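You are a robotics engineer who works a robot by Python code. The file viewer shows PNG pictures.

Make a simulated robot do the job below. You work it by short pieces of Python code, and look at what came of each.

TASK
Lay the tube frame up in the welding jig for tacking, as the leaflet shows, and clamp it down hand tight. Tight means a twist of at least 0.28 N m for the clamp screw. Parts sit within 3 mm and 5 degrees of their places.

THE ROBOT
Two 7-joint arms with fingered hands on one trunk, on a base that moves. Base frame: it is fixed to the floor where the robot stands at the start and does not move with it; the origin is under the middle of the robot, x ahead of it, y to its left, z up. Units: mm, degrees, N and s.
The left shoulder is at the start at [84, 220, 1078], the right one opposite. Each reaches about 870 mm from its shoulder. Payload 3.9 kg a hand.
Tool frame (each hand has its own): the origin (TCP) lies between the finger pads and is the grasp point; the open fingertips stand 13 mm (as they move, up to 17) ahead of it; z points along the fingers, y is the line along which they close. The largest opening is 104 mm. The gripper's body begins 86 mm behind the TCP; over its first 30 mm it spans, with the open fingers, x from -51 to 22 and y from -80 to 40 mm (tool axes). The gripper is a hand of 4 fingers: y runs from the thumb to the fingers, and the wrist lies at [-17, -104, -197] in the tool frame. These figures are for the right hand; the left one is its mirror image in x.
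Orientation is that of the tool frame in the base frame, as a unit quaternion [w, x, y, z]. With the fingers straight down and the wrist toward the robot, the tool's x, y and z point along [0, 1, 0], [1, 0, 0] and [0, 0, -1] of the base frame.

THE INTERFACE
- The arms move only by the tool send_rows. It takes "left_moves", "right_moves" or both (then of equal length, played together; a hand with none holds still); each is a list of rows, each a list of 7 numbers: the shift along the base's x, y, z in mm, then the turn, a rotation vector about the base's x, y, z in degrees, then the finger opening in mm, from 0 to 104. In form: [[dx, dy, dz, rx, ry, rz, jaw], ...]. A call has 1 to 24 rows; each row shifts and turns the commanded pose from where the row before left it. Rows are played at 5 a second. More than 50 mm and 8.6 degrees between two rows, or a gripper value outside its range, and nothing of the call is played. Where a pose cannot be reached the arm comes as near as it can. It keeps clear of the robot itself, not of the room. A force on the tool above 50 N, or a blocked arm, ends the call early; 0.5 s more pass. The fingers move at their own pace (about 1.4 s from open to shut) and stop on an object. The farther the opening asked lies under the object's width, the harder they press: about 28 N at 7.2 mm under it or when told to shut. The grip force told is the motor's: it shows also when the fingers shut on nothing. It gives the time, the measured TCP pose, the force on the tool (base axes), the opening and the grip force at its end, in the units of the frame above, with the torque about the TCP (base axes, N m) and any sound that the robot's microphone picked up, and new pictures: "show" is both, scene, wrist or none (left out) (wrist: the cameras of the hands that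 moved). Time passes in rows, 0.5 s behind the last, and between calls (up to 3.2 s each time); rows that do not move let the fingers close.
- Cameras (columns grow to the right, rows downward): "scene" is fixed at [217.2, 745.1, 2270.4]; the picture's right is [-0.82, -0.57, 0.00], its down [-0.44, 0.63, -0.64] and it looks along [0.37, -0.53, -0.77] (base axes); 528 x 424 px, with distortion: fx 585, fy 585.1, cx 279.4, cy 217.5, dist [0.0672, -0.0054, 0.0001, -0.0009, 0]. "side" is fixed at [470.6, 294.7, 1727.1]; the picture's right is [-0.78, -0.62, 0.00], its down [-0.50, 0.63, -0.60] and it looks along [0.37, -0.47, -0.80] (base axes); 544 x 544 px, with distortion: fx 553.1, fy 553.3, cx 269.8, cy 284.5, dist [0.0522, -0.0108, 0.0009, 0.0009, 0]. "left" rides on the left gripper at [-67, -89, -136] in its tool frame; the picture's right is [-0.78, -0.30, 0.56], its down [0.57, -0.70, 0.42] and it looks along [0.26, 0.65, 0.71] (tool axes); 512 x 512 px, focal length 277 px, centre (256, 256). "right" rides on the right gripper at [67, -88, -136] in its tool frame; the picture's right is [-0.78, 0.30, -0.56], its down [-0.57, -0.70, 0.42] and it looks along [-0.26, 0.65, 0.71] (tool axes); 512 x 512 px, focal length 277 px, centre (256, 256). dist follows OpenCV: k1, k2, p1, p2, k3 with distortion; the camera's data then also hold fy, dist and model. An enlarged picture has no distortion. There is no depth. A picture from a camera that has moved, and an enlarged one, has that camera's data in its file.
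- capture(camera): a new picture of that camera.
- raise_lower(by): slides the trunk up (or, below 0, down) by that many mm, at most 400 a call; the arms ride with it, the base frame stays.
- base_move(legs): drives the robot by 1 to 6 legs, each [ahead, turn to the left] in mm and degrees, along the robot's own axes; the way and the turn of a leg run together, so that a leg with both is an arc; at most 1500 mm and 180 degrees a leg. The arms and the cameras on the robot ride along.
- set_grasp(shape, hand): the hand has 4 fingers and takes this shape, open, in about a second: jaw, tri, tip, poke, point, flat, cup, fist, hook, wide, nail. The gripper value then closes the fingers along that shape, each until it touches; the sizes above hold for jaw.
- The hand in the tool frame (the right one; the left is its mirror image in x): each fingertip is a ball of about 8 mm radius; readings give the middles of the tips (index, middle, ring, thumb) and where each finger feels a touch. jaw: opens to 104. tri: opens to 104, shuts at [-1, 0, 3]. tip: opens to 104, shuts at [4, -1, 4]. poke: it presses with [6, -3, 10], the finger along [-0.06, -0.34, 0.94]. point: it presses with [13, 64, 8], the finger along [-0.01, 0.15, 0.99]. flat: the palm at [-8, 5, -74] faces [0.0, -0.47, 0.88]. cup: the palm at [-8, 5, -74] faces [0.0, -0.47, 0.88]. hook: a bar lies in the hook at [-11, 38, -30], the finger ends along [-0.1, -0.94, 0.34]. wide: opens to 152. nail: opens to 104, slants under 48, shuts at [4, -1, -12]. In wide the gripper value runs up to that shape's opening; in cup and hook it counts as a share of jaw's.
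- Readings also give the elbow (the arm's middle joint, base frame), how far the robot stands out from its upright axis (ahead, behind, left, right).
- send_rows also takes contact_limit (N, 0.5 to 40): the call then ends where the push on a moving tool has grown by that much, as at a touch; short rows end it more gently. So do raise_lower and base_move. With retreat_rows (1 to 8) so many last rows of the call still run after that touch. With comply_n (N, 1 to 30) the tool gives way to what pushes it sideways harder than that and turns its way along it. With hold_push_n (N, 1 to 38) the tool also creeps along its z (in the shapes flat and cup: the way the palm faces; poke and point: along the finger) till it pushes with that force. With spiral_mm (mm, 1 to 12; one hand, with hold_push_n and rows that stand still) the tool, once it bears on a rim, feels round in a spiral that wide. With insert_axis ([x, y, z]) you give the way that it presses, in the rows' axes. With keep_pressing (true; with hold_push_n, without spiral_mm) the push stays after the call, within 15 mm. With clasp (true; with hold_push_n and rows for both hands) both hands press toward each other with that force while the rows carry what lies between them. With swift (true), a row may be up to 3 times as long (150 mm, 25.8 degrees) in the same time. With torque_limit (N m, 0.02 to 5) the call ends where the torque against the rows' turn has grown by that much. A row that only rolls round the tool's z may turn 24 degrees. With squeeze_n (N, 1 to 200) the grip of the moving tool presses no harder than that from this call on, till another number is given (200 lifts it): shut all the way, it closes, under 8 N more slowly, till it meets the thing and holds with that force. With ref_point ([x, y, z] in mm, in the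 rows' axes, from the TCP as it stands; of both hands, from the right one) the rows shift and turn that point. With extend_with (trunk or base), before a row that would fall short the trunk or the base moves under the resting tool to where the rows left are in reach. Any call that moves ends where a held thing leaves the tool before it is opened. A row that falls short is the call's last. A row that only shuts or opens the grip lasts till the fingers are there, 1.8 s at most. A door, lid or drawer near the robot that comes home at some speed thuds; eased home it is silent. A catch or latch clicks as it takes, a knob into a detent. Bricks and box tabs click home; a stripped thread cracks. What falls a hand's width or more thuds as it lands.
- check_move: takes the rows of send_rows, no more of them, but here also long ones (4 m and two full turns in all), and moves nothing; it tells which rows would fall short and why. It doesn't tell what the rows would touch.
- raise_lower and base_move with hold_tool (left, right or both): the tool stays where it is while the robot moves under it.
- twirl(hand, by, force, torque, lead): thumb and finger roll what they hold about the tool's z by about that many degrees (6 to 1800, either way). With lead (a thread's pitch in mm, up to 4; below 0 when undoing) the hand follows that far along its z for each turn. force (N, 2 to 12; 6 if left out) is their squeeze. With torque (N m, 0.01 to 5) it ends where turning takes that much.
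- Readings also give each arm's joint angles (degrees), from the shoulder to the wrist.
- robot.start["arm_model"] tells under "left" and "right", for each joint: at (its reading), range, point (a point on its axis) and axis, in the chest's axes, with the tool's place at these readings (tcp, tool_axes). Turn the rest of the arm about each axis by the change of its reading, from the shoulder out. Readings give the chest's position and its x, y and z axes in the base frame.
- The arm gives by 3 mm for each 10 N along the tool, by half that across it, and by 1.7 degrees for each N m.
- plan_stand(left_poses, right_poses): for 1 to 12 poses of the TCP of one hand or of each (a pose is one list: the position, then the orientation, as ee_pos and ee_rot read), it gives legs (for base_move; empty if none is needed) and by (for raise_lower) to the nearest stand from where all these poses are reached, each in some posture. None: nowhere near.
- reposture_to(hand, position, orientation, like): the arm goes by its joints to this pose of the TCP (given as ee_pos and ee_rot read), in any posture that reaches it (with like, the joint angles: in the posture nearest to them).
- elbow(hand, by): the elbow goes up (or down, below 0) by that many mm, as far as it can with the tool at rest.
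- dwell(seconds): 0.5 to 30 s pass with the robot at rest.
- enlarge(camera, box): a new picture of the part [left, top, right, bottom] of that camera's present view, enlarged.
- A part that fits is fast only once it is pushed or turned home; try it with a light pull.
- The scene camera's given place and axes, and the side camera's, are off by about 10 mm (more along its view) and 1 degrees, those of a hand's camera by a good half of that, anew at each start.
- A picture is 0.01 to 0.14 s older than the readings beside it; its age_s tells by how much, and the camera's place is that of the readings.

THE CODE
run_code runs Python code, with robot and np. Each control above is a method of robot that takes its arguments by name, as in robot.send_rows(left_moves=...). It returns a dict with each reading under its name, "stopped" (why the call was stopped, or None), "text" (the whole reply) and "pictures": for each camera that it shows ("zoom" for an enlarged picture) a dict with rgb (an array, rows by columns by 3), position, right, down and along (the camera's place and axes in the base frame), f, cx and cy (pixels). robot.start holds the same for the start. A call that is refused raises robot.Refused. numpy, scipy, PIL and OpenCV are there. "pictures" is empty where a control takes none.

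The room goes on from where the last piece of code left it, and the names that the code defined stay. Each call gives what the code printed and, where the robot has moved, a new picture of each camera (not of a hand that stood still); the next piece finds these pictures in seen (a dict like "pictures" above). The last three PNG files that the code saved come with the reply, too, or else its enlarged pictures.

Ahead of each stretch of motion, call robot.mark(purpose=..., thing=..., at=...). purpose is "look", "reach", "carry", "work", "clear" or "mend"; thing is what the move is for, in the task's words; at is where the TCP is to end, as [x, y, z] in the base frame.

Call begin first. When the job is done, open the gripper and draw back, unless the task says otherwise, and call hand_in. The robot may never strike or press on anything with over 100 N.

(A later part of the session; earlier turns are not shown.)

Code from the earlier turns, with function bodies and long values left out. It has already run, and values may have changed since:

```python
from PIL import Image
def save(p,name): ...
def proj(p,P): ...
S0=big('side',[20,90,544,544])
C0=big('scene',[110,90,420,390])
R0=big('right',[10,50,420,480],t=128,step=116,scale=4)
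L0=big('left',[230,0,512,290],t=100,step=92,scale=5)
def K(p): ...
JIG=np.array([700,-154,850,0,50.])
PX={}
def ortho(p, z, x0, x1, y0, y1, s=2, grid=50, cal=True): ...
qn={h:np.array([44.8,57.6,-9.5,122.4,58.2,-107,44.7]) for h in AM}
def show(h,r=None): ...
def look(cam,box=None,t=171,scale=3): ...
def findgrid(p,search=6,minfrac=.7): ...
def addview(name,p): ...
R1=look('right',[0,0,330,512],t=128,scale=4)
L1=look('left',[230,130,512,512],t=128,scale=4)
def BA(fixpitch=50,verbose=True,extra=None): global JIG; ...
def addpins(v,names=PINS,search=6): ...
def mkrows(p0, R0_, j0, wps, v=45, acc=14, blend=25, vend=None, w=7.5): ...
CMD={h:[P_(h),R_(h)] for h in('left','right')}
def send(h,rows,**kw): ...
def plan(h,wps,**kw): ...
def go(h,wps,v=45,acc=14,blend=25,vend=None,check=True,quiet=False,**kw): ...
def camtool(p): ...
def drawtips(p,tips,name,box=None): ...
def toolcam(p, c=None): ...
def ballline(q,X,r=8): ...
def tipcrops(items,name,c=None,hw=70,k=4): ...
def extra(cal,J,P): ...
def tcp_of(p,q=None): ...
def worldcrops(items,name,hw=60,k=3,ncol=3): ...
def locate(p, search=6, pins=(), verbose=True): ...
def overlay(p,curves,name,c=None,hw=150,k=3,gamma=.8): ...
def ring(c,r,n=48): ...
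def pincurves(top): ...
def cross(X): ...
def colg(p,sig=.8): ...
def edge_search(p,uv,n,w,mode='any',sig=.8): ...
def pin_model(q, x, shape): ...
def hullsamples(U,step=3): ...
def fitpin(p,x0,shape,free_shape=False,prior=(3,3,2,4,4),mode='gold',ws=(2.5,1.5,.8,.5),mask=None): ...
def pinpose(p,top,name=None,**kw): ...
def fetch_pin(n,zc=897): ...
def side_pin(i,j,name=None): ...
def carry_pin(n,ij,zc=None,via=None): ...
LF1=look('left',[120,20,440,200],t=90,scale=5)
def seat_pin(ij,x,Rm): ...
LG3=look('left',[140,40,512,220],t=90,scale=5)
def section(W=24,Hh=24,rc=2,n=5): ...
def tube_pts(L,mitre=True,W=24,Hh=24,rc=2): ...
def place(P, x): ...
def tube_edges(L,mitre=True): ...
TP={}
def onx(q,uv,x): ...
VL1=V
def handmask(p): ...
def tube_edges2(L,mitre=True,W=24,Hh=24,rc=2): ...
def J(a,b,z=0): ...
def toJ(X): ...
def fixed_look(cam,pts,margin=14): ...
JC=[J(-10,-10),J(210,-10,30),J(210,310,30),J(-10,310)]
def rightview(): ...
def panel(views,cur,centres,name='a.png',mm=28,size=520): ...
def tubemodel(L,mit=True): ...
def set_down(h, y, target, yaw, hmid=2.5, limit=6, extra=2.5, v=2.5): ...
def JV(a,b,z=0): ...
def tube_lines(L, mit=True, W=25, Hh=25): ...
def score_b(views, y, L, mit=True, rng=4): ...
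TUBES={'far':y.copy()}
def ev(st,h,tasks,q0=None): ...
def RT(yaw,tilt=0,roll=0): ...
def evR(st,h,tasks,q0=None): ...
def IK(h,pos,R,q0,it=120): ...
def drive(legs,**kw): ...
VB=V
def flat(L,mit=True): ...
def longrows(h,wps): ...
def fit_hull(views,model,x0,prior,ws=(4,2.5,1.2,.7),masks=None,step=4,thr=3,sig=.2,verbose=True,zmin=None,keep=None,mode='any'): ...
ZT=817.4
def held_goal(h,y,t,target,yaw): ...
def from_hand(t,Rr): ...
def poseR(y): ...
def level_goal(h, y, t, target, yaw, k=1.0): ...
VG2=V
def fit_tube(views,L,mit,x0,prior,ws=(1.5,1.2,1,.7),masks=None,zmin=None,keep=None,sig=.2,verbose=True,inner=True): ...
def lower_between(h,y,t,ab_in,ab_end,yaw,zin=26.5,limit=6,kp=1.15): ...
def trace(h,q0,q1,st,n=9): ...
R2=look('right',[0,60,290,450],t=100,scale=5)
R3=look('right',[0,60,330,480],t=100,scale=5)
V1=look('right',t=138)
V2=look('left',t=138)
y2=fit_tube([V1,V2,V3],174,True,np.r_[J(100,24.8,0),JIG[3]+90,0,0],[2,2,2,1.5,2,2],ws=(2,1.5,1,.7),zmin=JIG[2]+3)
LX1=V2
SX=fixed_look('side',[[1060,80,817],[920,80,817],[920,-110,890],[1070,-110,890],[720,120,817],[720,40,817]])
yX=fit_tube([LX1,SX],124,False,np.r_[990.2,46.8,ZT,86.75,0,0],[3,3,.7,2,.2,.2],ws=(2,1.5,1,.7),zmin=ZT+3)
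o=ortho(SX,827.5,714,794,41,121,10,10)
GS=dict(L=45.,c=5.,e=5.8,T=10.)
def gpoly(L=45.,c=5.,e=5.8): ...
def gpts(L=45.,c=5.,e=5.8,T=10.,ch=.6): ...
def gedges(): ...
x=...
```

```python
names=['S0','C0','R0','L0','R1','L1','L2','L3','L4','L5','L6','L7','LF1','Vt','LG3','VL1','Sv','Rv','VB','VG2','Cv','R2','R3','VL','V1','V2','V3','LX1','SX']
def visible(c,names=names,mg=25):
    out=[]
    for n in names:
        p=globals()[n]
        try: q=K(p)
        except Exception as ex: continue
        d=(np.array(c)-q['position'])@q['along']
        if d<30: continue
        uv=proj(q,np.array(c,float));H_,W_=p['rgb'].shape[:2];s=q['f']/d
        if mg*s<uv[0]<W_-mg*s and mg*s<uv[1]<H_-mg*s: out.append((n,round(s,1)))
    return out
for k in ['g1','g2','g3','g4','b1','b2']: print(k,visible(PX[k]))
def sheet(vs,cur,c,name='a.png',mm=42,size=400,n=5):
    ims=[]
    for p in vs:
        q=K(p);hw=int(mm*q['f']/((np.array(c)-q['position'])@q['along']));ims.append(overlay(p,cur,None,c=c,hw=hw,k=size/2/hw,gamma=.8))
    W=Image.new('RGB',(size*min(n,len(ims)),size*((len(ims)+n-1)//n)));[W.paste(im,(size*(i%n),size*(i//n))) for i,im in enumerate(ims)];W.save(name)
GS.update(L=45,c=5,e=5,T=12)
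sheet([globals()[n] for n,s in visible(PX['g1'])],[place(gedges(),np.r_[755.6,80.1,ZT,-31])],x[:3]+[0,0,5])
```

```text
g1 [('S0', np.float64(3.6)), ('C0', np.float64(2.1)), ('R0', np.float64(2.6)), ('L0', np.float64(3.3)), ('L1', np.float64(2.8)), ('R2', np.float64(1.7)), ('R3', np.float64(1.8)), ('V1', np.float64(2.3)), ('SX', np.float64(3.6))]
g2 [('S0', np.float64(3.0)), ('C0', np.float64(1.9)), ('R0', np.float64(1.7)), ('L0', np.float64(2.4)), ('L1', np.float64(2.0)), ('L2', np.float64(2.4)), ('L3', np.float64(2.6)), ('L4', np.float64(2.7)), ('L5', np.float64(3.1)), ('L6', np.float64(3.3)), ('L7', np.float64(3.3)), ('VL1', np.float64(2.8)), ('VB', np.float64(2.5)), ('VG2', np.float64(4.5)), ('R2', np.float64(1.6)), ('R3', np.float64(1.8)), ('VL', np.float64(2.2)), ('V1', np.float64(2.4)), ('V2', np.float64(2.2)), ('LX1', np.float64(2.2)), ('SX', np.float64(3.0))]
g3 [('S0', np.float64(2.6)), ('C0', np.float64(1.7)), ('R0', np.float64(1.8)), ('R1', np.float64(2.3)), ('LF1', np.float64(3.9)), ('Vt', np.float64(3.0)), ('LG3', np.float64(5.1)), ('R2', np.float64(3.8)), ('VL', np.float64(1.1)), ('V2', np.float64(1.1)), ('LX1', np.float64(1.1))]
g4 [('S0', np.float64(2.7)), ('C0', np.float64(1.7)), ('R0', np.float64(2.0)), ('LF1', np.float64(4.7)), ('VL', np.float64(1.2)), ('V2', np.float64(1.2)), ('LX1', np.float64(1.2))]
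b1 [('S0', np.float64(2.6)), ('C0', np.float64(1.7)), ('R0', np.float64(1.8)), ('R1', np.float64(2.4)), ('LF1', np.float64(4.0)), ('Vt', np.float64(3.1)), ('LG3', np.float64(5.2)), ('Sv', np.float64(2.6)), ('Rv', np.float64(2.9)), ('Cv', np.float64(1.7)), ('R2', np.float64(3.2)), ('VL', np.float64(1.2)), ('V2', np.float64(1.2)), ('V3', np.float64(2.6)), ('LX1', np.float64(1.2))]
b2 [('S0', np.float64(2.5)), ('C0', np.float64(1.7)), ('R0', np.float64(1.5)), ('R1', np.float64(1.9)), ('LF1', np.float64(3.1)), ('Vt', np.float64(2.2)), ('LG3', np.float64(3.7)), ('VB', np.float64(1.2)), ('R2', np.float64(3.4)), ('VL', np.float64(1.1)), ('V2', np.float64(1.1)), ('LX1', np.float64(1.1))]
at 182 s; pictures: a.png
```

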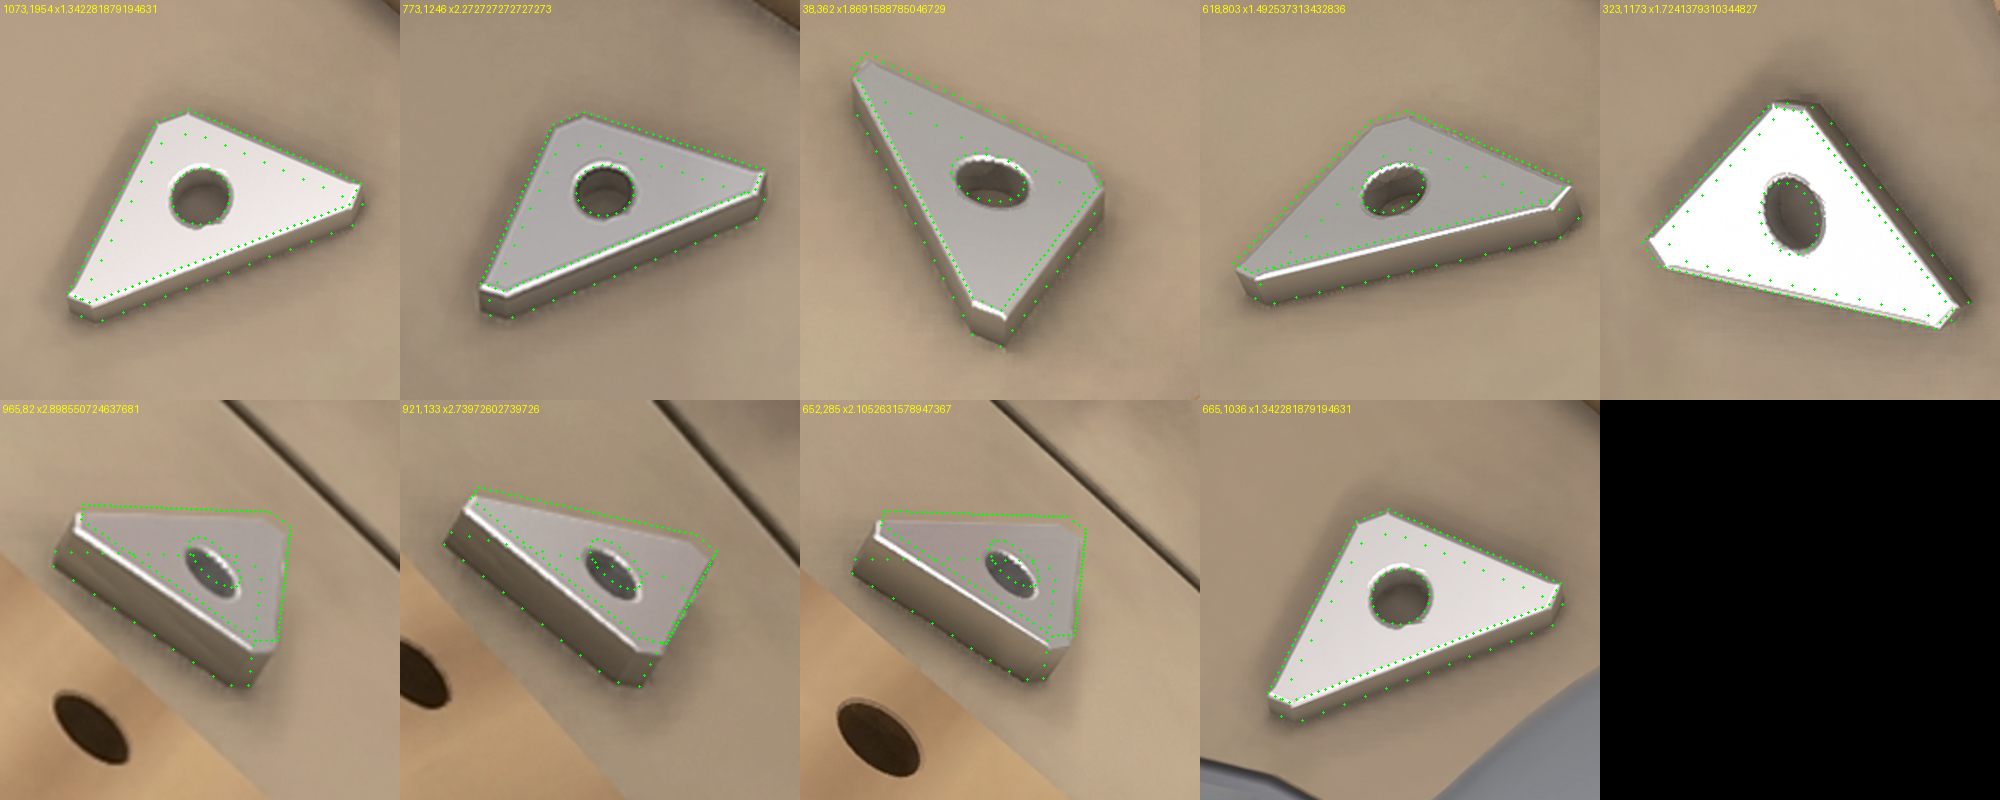

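```python
GS.update(L=45,c=5,e=5.5,T=10)
x=fit_hull([S0,C0,R0,L0,L1,R2,R3,V1,SX],lambda x:place(gpts(*x[4:8]),x[:4]),[755.6,80.1,ZT,-31,45,5,5.5,10],[2,2,.2,3,1,1,1,.05],ws=(1.5,1,.7),step=2)
G0=gpts(45,5,5.5,10)
GP={}
GP['g1']=fit_hull([S0,C0,R0,L0,L1,R2,R3,V1,SX],lambda x:place(G0,x),[755.6,80.1,ZT,-31],[2,2,.2,3],ws=(1.5,1,.7),step=2)
def g0(k,phi): return np.r_[PX[k][:2]+2.5*np.array([np.cos(np.radians(phi)),np.sin(np.radians(phi))]),ZT,phi]
for k,phi in [('g2',162),('g3',-105),('g4',136)]:
    vs=[globals()[n] for n,s in visible(PX[k]) if s>1.5][:15]
    sheet(vs,[place(gedges(),g0(k,phi))],PX[k],name=k+'.png')
```

```text
fit [755.71  79.98 816.99 -30.85  45.4    4.53   5.6   10.08] sd [0.04 0.04 0.04 0.07 0.06 0.13 0.08 0.04] inl [(275, 287), (159, 168), (154, 206), (257, 273), (144, 238), (93, 115), (114, 128), (129, 150), (206, 261)]
fit [755.5   80.12 817.22 -30.89] sd [0.03 0.03 0.04 0.07] inl [(257, 282), (148, 165), (156, 198), (231, 265), (180, 235), (84, 114), (94, 127), (93, 147), (181, 226)]
at 182 s; pictures: g2.png, g3.png, g4.png
```

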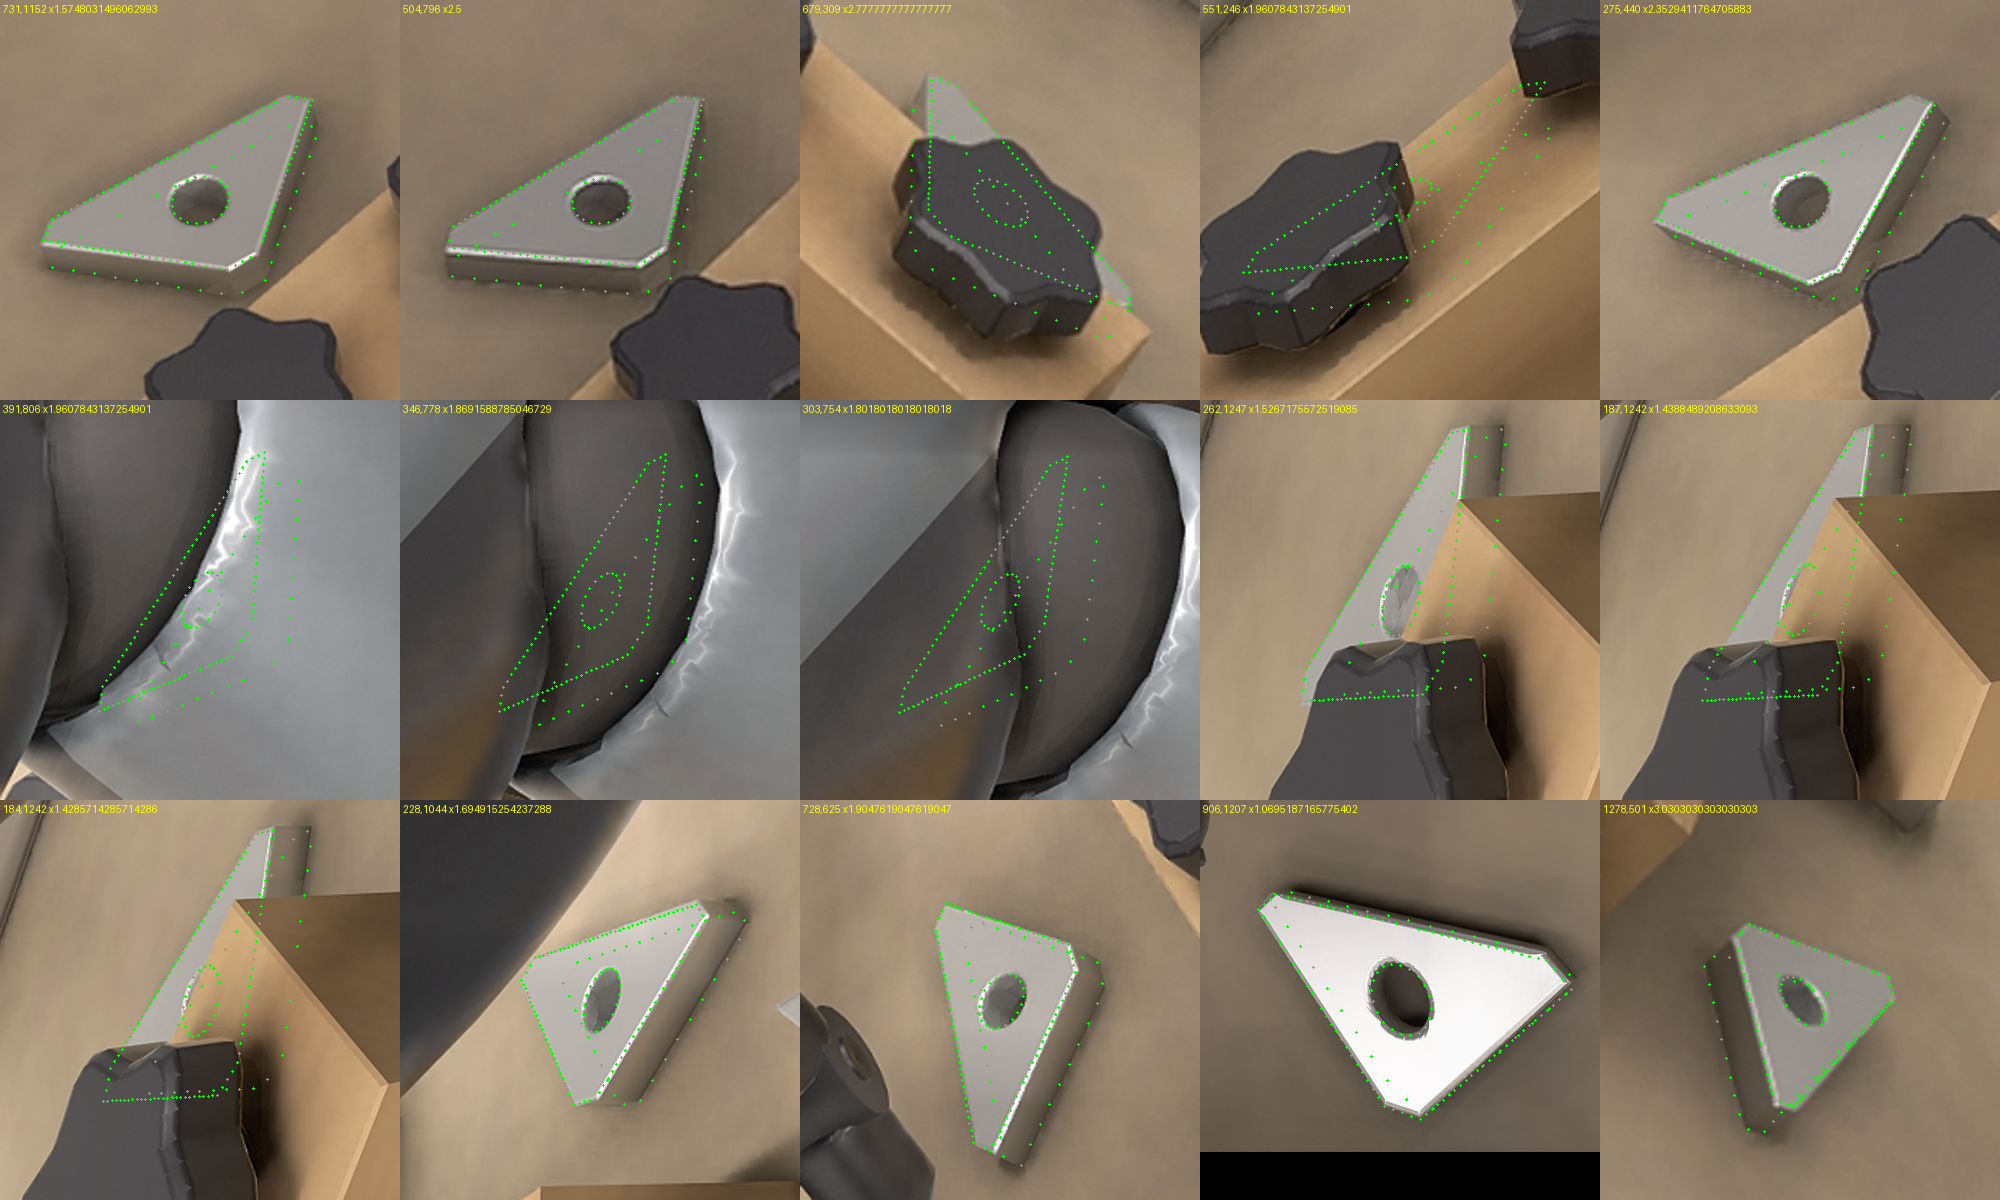

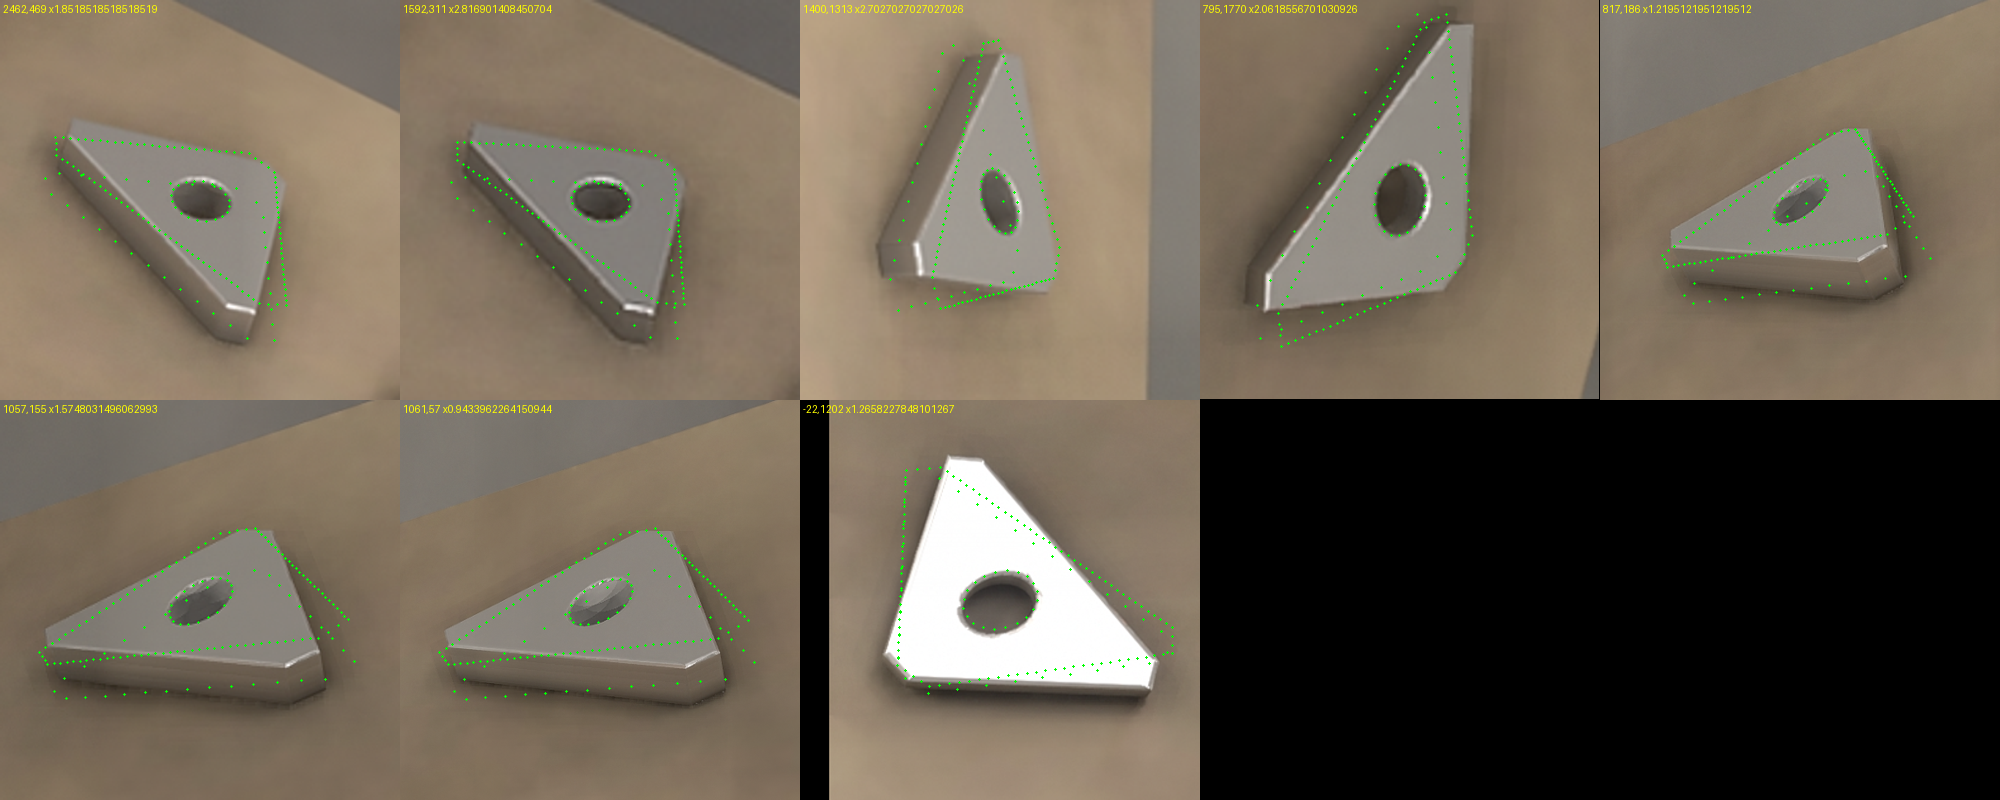

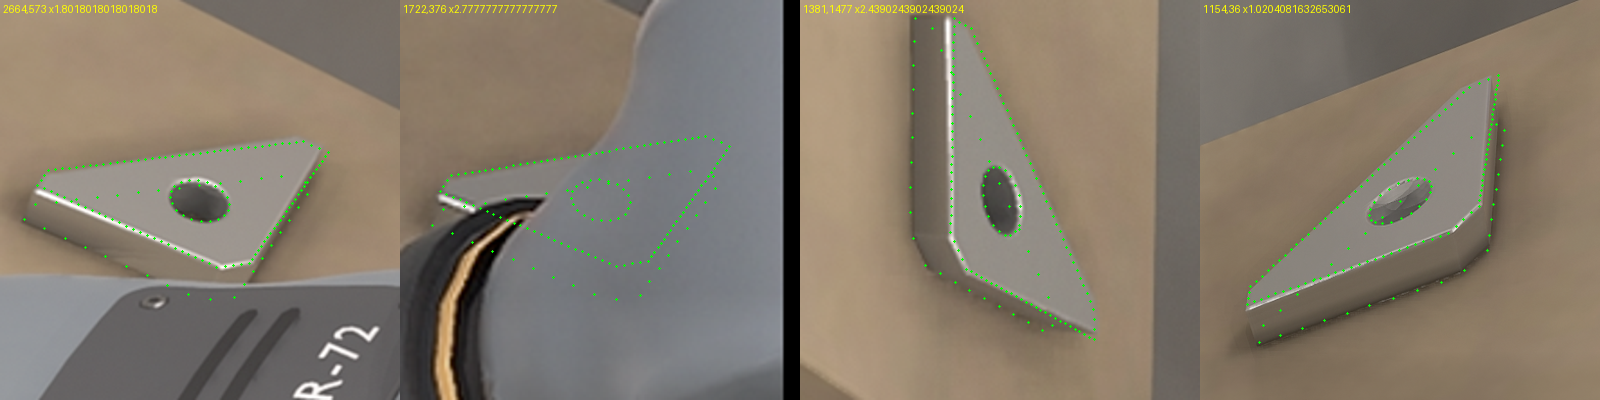

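```python
G0=gpts(45.2,4.8,5.5,10)
GP['g2']=fit_hull([S0,C0,VB,VG2,R2,VL1],lambda x:place(G0,x),g0('g2',162),[2,2,.2,3],ws=(1.5,1,.7),step=2)
GP['g3']=fit_hull([S0,C0,R0,R1,LF1,LG3,R2],lambda x:place(G0,x),g0('g3',-117),[2,2,.2,5],ws=(3,2,1.5,1,.7),step=2)
GP['g4']=fit_hull([S0,R0,LF1],lambda x:place(G0,x),g0('g4',136),[2,2,.2,3],ws=(1.5,1,.7),step=2)
sheet([S0,R0,LF1,R2],[place(gedges(),GP['g3'])],PX['g3'],name='a.png')
up=np.array([0,0,6.])
TL=[('g1',GP['g1'][:3]+up,RT(-31)),('g2',GP['g2'][:3]+up,RT(-18)),('NL',J(70,70,6),RT(-48)),('FL',J(130,70,6),RT(42)),('FR',J(120,235,6),RT(-28)),
    ('k1',np.array([962,-10,880]),RT(-60)),('k2',np.array([959,-76,880]),RT(-60)),('C3 a',J(100,100,55),RT(-130)),('C3 b',J(100,100,55),RT(40)),('F3 a',J(100,250,55),RT(-130)),('F3 b',J(100,250,55),RT(20))]
TR=[('g3',GP['g3'][:3]+up,RT(GP['g3'][3]+180)),('g4',GP['g4'][:3]+up,RT(136)),('g4b',GP['g4'][:3]+up,RT(-44)),('NR',J(80,235,6),RT(22)),('FL',J(130,70,6),RT(42)),('b1',np.array([773,-603,836]),RT(82)),('b2',np.array([890,-726,836]),RT(87)),('B1',J(100,100,40),RT(87)),('B2',J(100,250,40),RT(87))]
for st in [(432,-248,8.2,103),(372,-250,-3.6,103),(360,-258,8.2,103)]:
    print('==',st);evR(st,'left',TL);evR(st,'right',TR)
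```

```text
fit [1029.61  -56.83  817.22  163.45] sd [0.03 0.05 0.05 0.1 ] inl [(178, 198), (99, 129), (114, 172), (307, 374), (72, 96), (131, 185)]
fit [ 734.76 -701.46  818.38 -117.38] sd [0.03 0.04 0.04 0.08] inl [(171, 185), (104, 121), (81, 127), (76, 133), (210, 243), (348, 375), (193, 202)]
fit [ 646.63 -692.44  817.72  138.84] sd [0.07 0.21 0.14 0.14] inl [(115, 184), (82, 151), (353, 375)]
== (432, -248, 8.2, 103)
g1 left e 0 m 3 [-31  45   4 141  53 -64 -17] elbow [324. 161. 993.] wrist(chest) [ 297.  358. -154.]
g2 left e 0 m 44 [ 33  39 -45 100  35 -61  27] elbow [627. 157. 996.] wrist(chest) [ 532.  165. -154.]
NL left e 0 m 2 [ 10  34 -58 142  17 -79  18] elbow [517. 130. 927.] wrist(chest) [ 288.   72. -122.]
FL left e 0 m 15 [  88   26 -102  126   57 -100  156] elbow [ 775.   39. 1183.] wrist(chest) [ 295.  -80. -122.]
FR left e 0 m 29 [ 59  15 -88 115  20 -82  79] elbow [ 732.   20. 1032.] wrist(chest) [ 274. -121. -122.]
k1 left e 0 m 36 [ 31  53 -31 108  79 -68 -27] elbow [ 595.  211. 1037.] wrist(chest) [535. 263. -97.]
k2 left e 0 m 33 [ 35  49 -37 111  72 -67 -17] elbow [ 616.  194. 1030.] wrist(chest) [523. 198. -97.]
C3 a left e 0 m 26 [ 60  38 -61 118 102 -77 -54] elbow [ 717.  130. 1084.] wrist(chest) [444.  -2. -73.]
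C3 b left e 0 m 9 [ 106   22 -101  131   74  -94  163] elbow [ 771.  -10. 1271.] wrist(chest) [ 258. -100.  -73.]
F3 a left e 0 m 36 [ 69  13 -67 100  95 -72 -45] elbow [ 760.    0. 1084.] wrist(chest) [ 415. -149.  -73.]
F3 b left e 0 m 23 [111   0 -96 110  72 -89 147] elbow [ 758. -120. 1257.] wrist(chest) [ 220. -211.  -73.]
g3 right e 0 m 24 [-42  36  43 120  91 -90 -72] elbow [ 382. -652. 1010.] wrist(chest) [ 188. -587. -153.]
g4 right e 0 m 9 [ -57   60   34  124   99 -103 -127] elbow [ 397. -716. 1119.] wrist(chest) [ 226. -543. -154.]
g4b right e 72 m 1 [-61 -13  23 143  10 -60  17] elbow [ 294. -401. 1004.] wrist(chest) [  56. -405. -196.]
NR right e 171 m 1 [-45  67 -19 143   0 -58  49] elbow [ 439. -725. 1093.] wrist(chest) [ 213. -295. -198.]
FL right e 0 m 4 [  9  39 -51 140  11 -79  34] elbow [ 619. -610.  941.] wrist(chest) [ 313. -108. -122.]
b1 right e 0 m 16 [-39  50  30 128  96 -85 -71] elbow [ 423. -695. 1039.] wrist(chest) [ 274. -505. -141.]
b2 right e 0 m 29 [-11  75   8  84 113 -86 -92] elbow [ 569. -738. 1103.] wrist(chest) [ 381. -644. -141.]
B1 right e 15 m 1 [  6  41 -29 143  56 -84 -16] elbow [ 614. -625.  949.] wrist(chest) [ 359. -168.  -97.]
B2 right e 45 m 1 [-24  67   7 143  88 -68 -38] elbow [ 516. -730. 1070.] wrist(chest) [ 335. -341. -103.]
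== (372, -250, -3.6, 103)
g1 left e 0 m 6 [-33  33  15 138  53 -70 -21] elbow [327. 133. 969.] wrist(chest) [ 277.  416. -154.]
g2 left e 0 m 48 [ 27  46 -34  96  38 -59  25] elbow [ 619.  142. 1002.] wrist(chest) [ 547.  276. -154.]
NL left e 0 m 3 [  6  41 -44 141  22 -75  20] elbow [516. 137. 945.] wrist(chest) [ 327.  135. -122.]
FL left e 0 m 15 [  81   41 -100  126   54 -100  152] elbow [ 754.   44. 1173.] wrist(chest) [ 365.  -13. -122.]
FR left e 0 m 28 [ 52  27 -78 116  19 -81  75] elbow [ 708.   20. 1022.] wrist(chest) [ 352.  -56. -122.]
k1 left e 0 m 41 [ 22  58 -18 103  82 -69 -30] elbow [ 589.  193. 1042.] wrist(chest) [530. 373. -97.]
k2 left e 0 m 37 [ 26  55 -25 107  75 -67 -21] elbow [ 607.  178. 1035.] wrist(chest) [531. 307. -97.]
C3 a left e 0 m 28 [ 53  49 -53 116 104 -78 -57] elbow [ 699.  120. 1087.] wrist(chest) [495.  94. -73.]
C3 b left e 0 m 12 [  99   38 -102  132   69  -96  159] elbow [ 757.    3. 1253.] wrist(chest) [333. -40. -73.]
F3 a left e 0 m 40 [ 64  25 -61 100  96 -75 -48] elbow [ 743.   -6. 1078.] wrist(chest) [496. -56. -73.]
F3 b left e 0 m 25 [103  15 -99 113  68 -90 145] elbow [ 753. -113. 1245.] wrist(chest) [ 318. -156.  -73.]
g3 right e 0 m 33 [-21  62  16 111  97 -76 -65] elbow [ 357. -730. 1049.] wrist(chest) [ 364. -530. -153.]
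g4 right e 0 m 27 [ -10   94  -13  113  116  -88 -125] elbow [ 421. -767. 1182.] wrist(chest) [ 392. -479. -154.]
g4b right e 0 m 1 [-41  10   9 143  -3 -73  33] elbow [ 247. -502.  943.] wrist(chest) [ 211. -369. -154.]
NR right e 0 m 1 [ -6  38 -35 143  12 -78  26] elbow [ 410. -639.  934.] wrist(chest) [ 314. -175. -122.]
FL right e 0 m 20 [ 35  36 -61 124  27 -71  37] elbow [ 604. -618.  984.] wrist(chest) [ 388.  -36. -122.]
b1 right e 0 m 30 [ -4  69  -4 114 101 -76 -67] elbow [ 426. -747. 1067.] wrist(chest) [ 431. -433. -141.]
b2 right e 0 m 26 [ 38  64 -32  63 109 -89 -94] elbow [ 572. -722. 1095.] wrist(chest) [ 565. -547. -141.]
B1 right e 0 m 18 [ 39  44 -50 126  71 -69 -16] elbow [ 613. -652. 1024.] wrist(chest) [438. -84. -88.]
B2 right e 0 m 13 [ 19  61 -27 131  88 -72 -37] elbow [ 516. -724. 1045.] wrist(chest) [ 438. -234.  -88.]
== (360, -258, 8.2, 103)
g1 left e 0 m 14 [-15  54  -5 130  57 -61 -10] elbow [ 326.  197. 1004.] wrist(chest) [ 369.  357. -154.]
g2 left e 0 m 56 [ 44  33 -46  80  42 -56  20] elbow [ 606.  113. 1015.] wrist(chest) [ 605.  165. -154.]
NL left e 0 m 11 [ 27  41 -58 133  31 -69  24] elbow [521. 152. 978.] wrist(chest) [ 360.   72. -122.]
FL left e 0 m 18 [ 85  28 -99 115  53 -97 144] elbow [ 698.   44. 1169.] wrist(chest) [ 367.  -81. -122.]
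FR left e 0 m 37 [ 58  16 -81 107  24 -75  69] elbow [ 659.   16. 1032.] wrist(chest) [ 346. -121. -122.]
k1 left e 0 m 45 [ 43  46 -35  88  81 -70 -35] elbow [ 582.  169. 1049.] wrist(chest) [608. 263. -97.]
k2 left e 0 m 48 [ 45  42 -39  92  76 -67 -26] elbow [ 595.  152. 1043.] wrist(chest) [596. 198. -97.]
C3 a left e 0 m 35 [ 65  34 -61 102 106 -80 -64] elbow [ 664.   98. 1100.] wrist(chest) [517.  -3. -73.]
C3 b left e 0 m 21 [ 101   26 -101  122   68  -93  151] elbow [ 701.    9. 1251.] wrist(chest) [ 330. -101.  -73.]
F3 a left e 0 m 33 [ 73  10 -65  84 101 -76 -57] elbow [ 695.  -27. 1101.] wrist(chest) [ 487. -150.  -73.]
F3 b left e 0 m 27 [103   5 -96 103  65 -88 136] elbow [ 700.  -98. 1228.] wrist(chest) [ 293. -212.  -73.]
g3 right e 0 m 30 [-35  47  35 114  92 -83 -67] elbow [ 364. -699. 1021.] wrist(chest) [ 261. -587. -153.]
g4 right e 0 m 19 [ -46   75   25  116  107  -96 -124] elbow [ 403. -754. 1142.] wrist(chest) [ 299. -543. -154.]
g4b right e 24 m 1 [-47  -4  20 143   0 -70  27] elbow [ 261. -465.  956.] wrist(chest) [ 144. -403. -169.]
NR right e 37 m 1 [-22  29 -22 143   7 -79  19] elbow [ 391. -608.  928.] wrist(chest) [ 293. -233. -146.]
FL right e 0 m 14 [ 24  45 -52 130  24 -72  39] elbow [ 620. -625.  984.] wrist(chest) [ 386. -108. -122.]
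b1 right e 0 m 26 [-27  62  19 118 100 -78 -68] elbow [ 424. -734. 1060.] wrist(chest) [ 347. -505. -141.]
b2 right e 0 m 27 [ 13  73 -11  70 111 -88 -93] elbow [ 570. -728. 1096.] wrist(chest) [ 454. -645. -141.]
B1 right e 0 m 11 [ 24  52 -36 133  69 -71 -15] elbow [ 621. -654. 1013.] wrist(chest) [ 424. -166.  -88.]
B2 right e 0 m 8 [ -3  66  -6 136  89 -71 -37] elbow [ 518. -727. 1054.] wrist(chest) [ 394. -313.  -88.]
at 182 s; pictures: a.png
```

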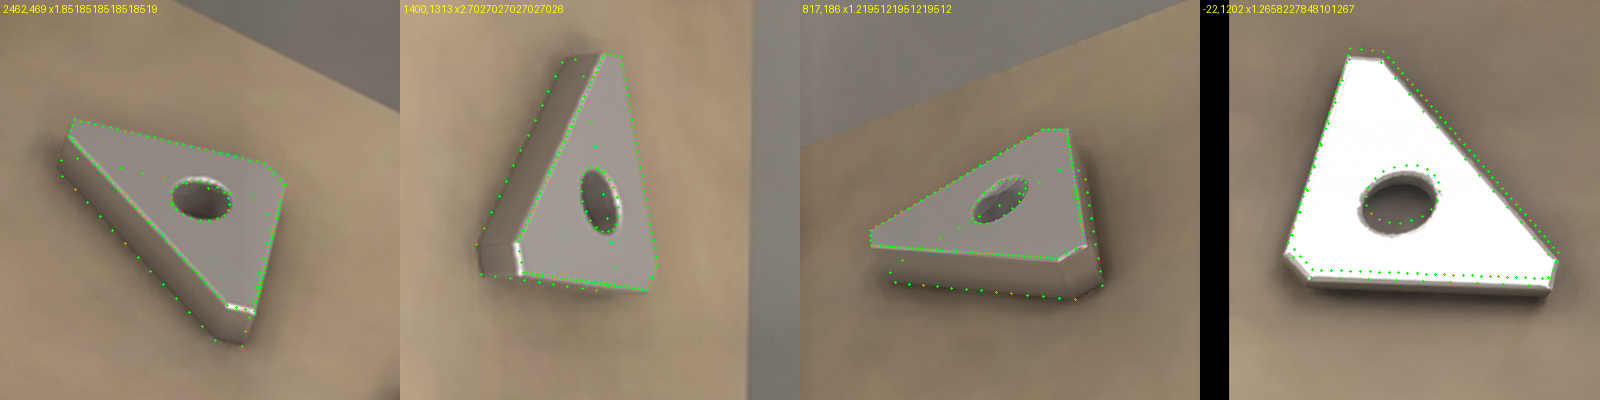

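```python
h='right'
robot.mark(purpose='clear',thing='second short tube',at=[905,-600,925])
c=CMD[h][0].copy();R0_=CMD[h][1].copy()
r=send(h,[[0,0,1.2,0,0,0,36]]+[[0,0,0,0,0,0,36]]);show(h,r)
wps=[(c+[0,0,22],R0_,36),(c+[4,-10,52],R0_,40),(np.array([885,-400,928.]),RT(84),60),(np.array([905,-600,925.]),RT(75),80)]
r=go(h,wps,blend=15)
RW=look('right',t=138);t,Rr=locate(RW)
V3=fixed_look('side',JC)
TUBES['A']=fit_tube([V3,LX1][:1]+[RW],174,True,TUBES['A'],[2,2,.3,1.5,.3,.3],ws=(1.5,1,.7),zmin=JIG[2]+3)
Image.fromarray(V3['rgb']).save('a.png')
```

```text
t=183.0 right pos [ 826.8 -180.3  868.5] ypr [88.39 -0.21  1.15] F [0.1, 0.0, -0.5] T [-0.01, -0.01, 0.0] gap 24.8 grip 0.1 stop None
    right_fingertips: [[7.2, 19.0, 4.1], [-11.2, 18.8, 4.0], [-31.1, 19.2, -0.4], [0.3, -22.0, 3.3]]
    right_joint angles: [36.6, 51.6, -56.1, 132.5, 61.5, -60.5, -1.9]
    right joints allow a turn about the tool's z of: [100.0, -200.0]
t=186.4 right pos [ 903.2 -602.8  927.5] ypr [75.52  0.11 -0.01] F [0.0, 0.1, 0.1] T [0.03, -0.02, 0.01] gap 80.1 grip 0.1 stop None
    right_fingertips: [[11.0, 47.1, 4.2], [-10.1, 47.7, 4.2], [-34.3, 48.2, 0.0], [-1.2, -47.4, 3.1]]
    right_joint angles: [0.0, 120.2, -23.0, 108.2, 158.3, -50.7, -86.7]
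    right joints allow a turn about the tool's z of: [60.0, -140.0]
located: n 14 rms px 0.08 own [-0.07 -0.05 -0.05  0.16  1.69 -1.76] sd [0.28 0.2  0.27] tcp [ 905.81 -602.15  925.57] ypr [75.54 -0.16 -0.09] tcp-cmd [ 0.81 -2.15  0.57]
tube J [99.78 24.96 -0.06] yaw 89.81 roll,pitch [ 0.24 -0.04] sd [0.11 0.1  0.08 0.07 0.27 0.09] inl [(153, 154), (74, 113)] cost 13.5
at 186 s; pictures: scene, right, side, a.png
```

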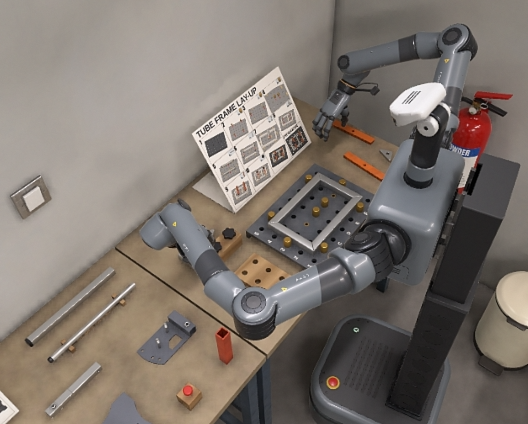

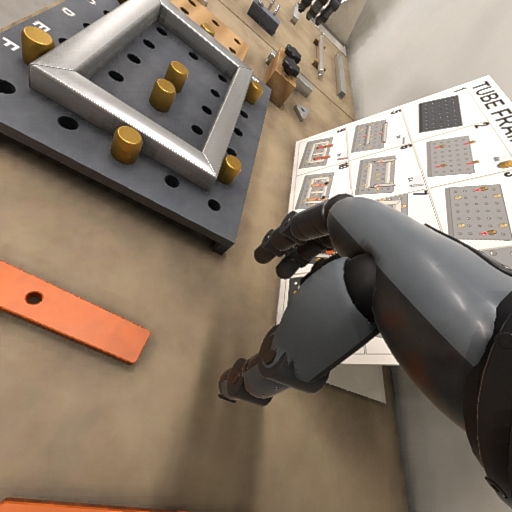

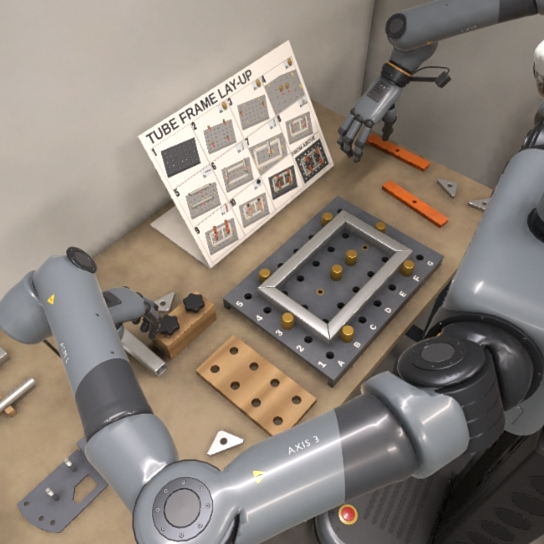

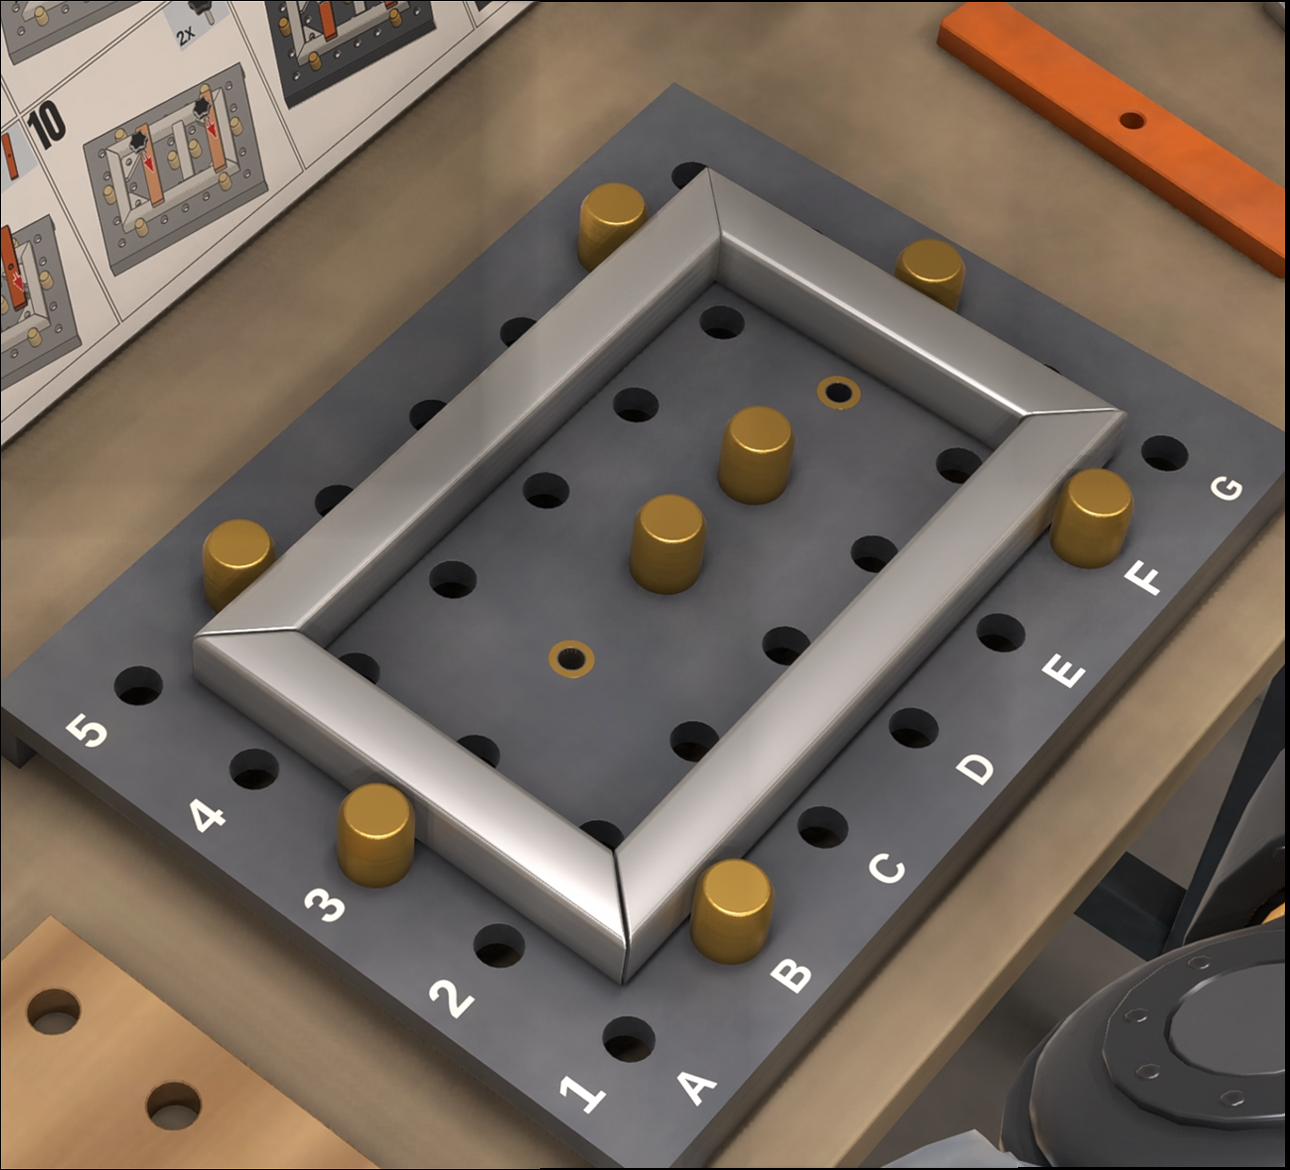

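```python
r1=robot.enlarge(camera='side',box=[240,105,335,200])
r2=robot.enlarge(camera='side',box=[195,160,290,255])
r3=robot.enlarge(camera='side',box=[283,132,338,187])
for n,r_ in zip('abc',(r1,r2,r3)):
    Image.fromarray(r_['pictures']['zoom']['rgb']).resize((1000,1000),Image.BICUBIC).save(n+'.png')
```

```text
at 186 s; pictures: a.png, b.png, c.png
```

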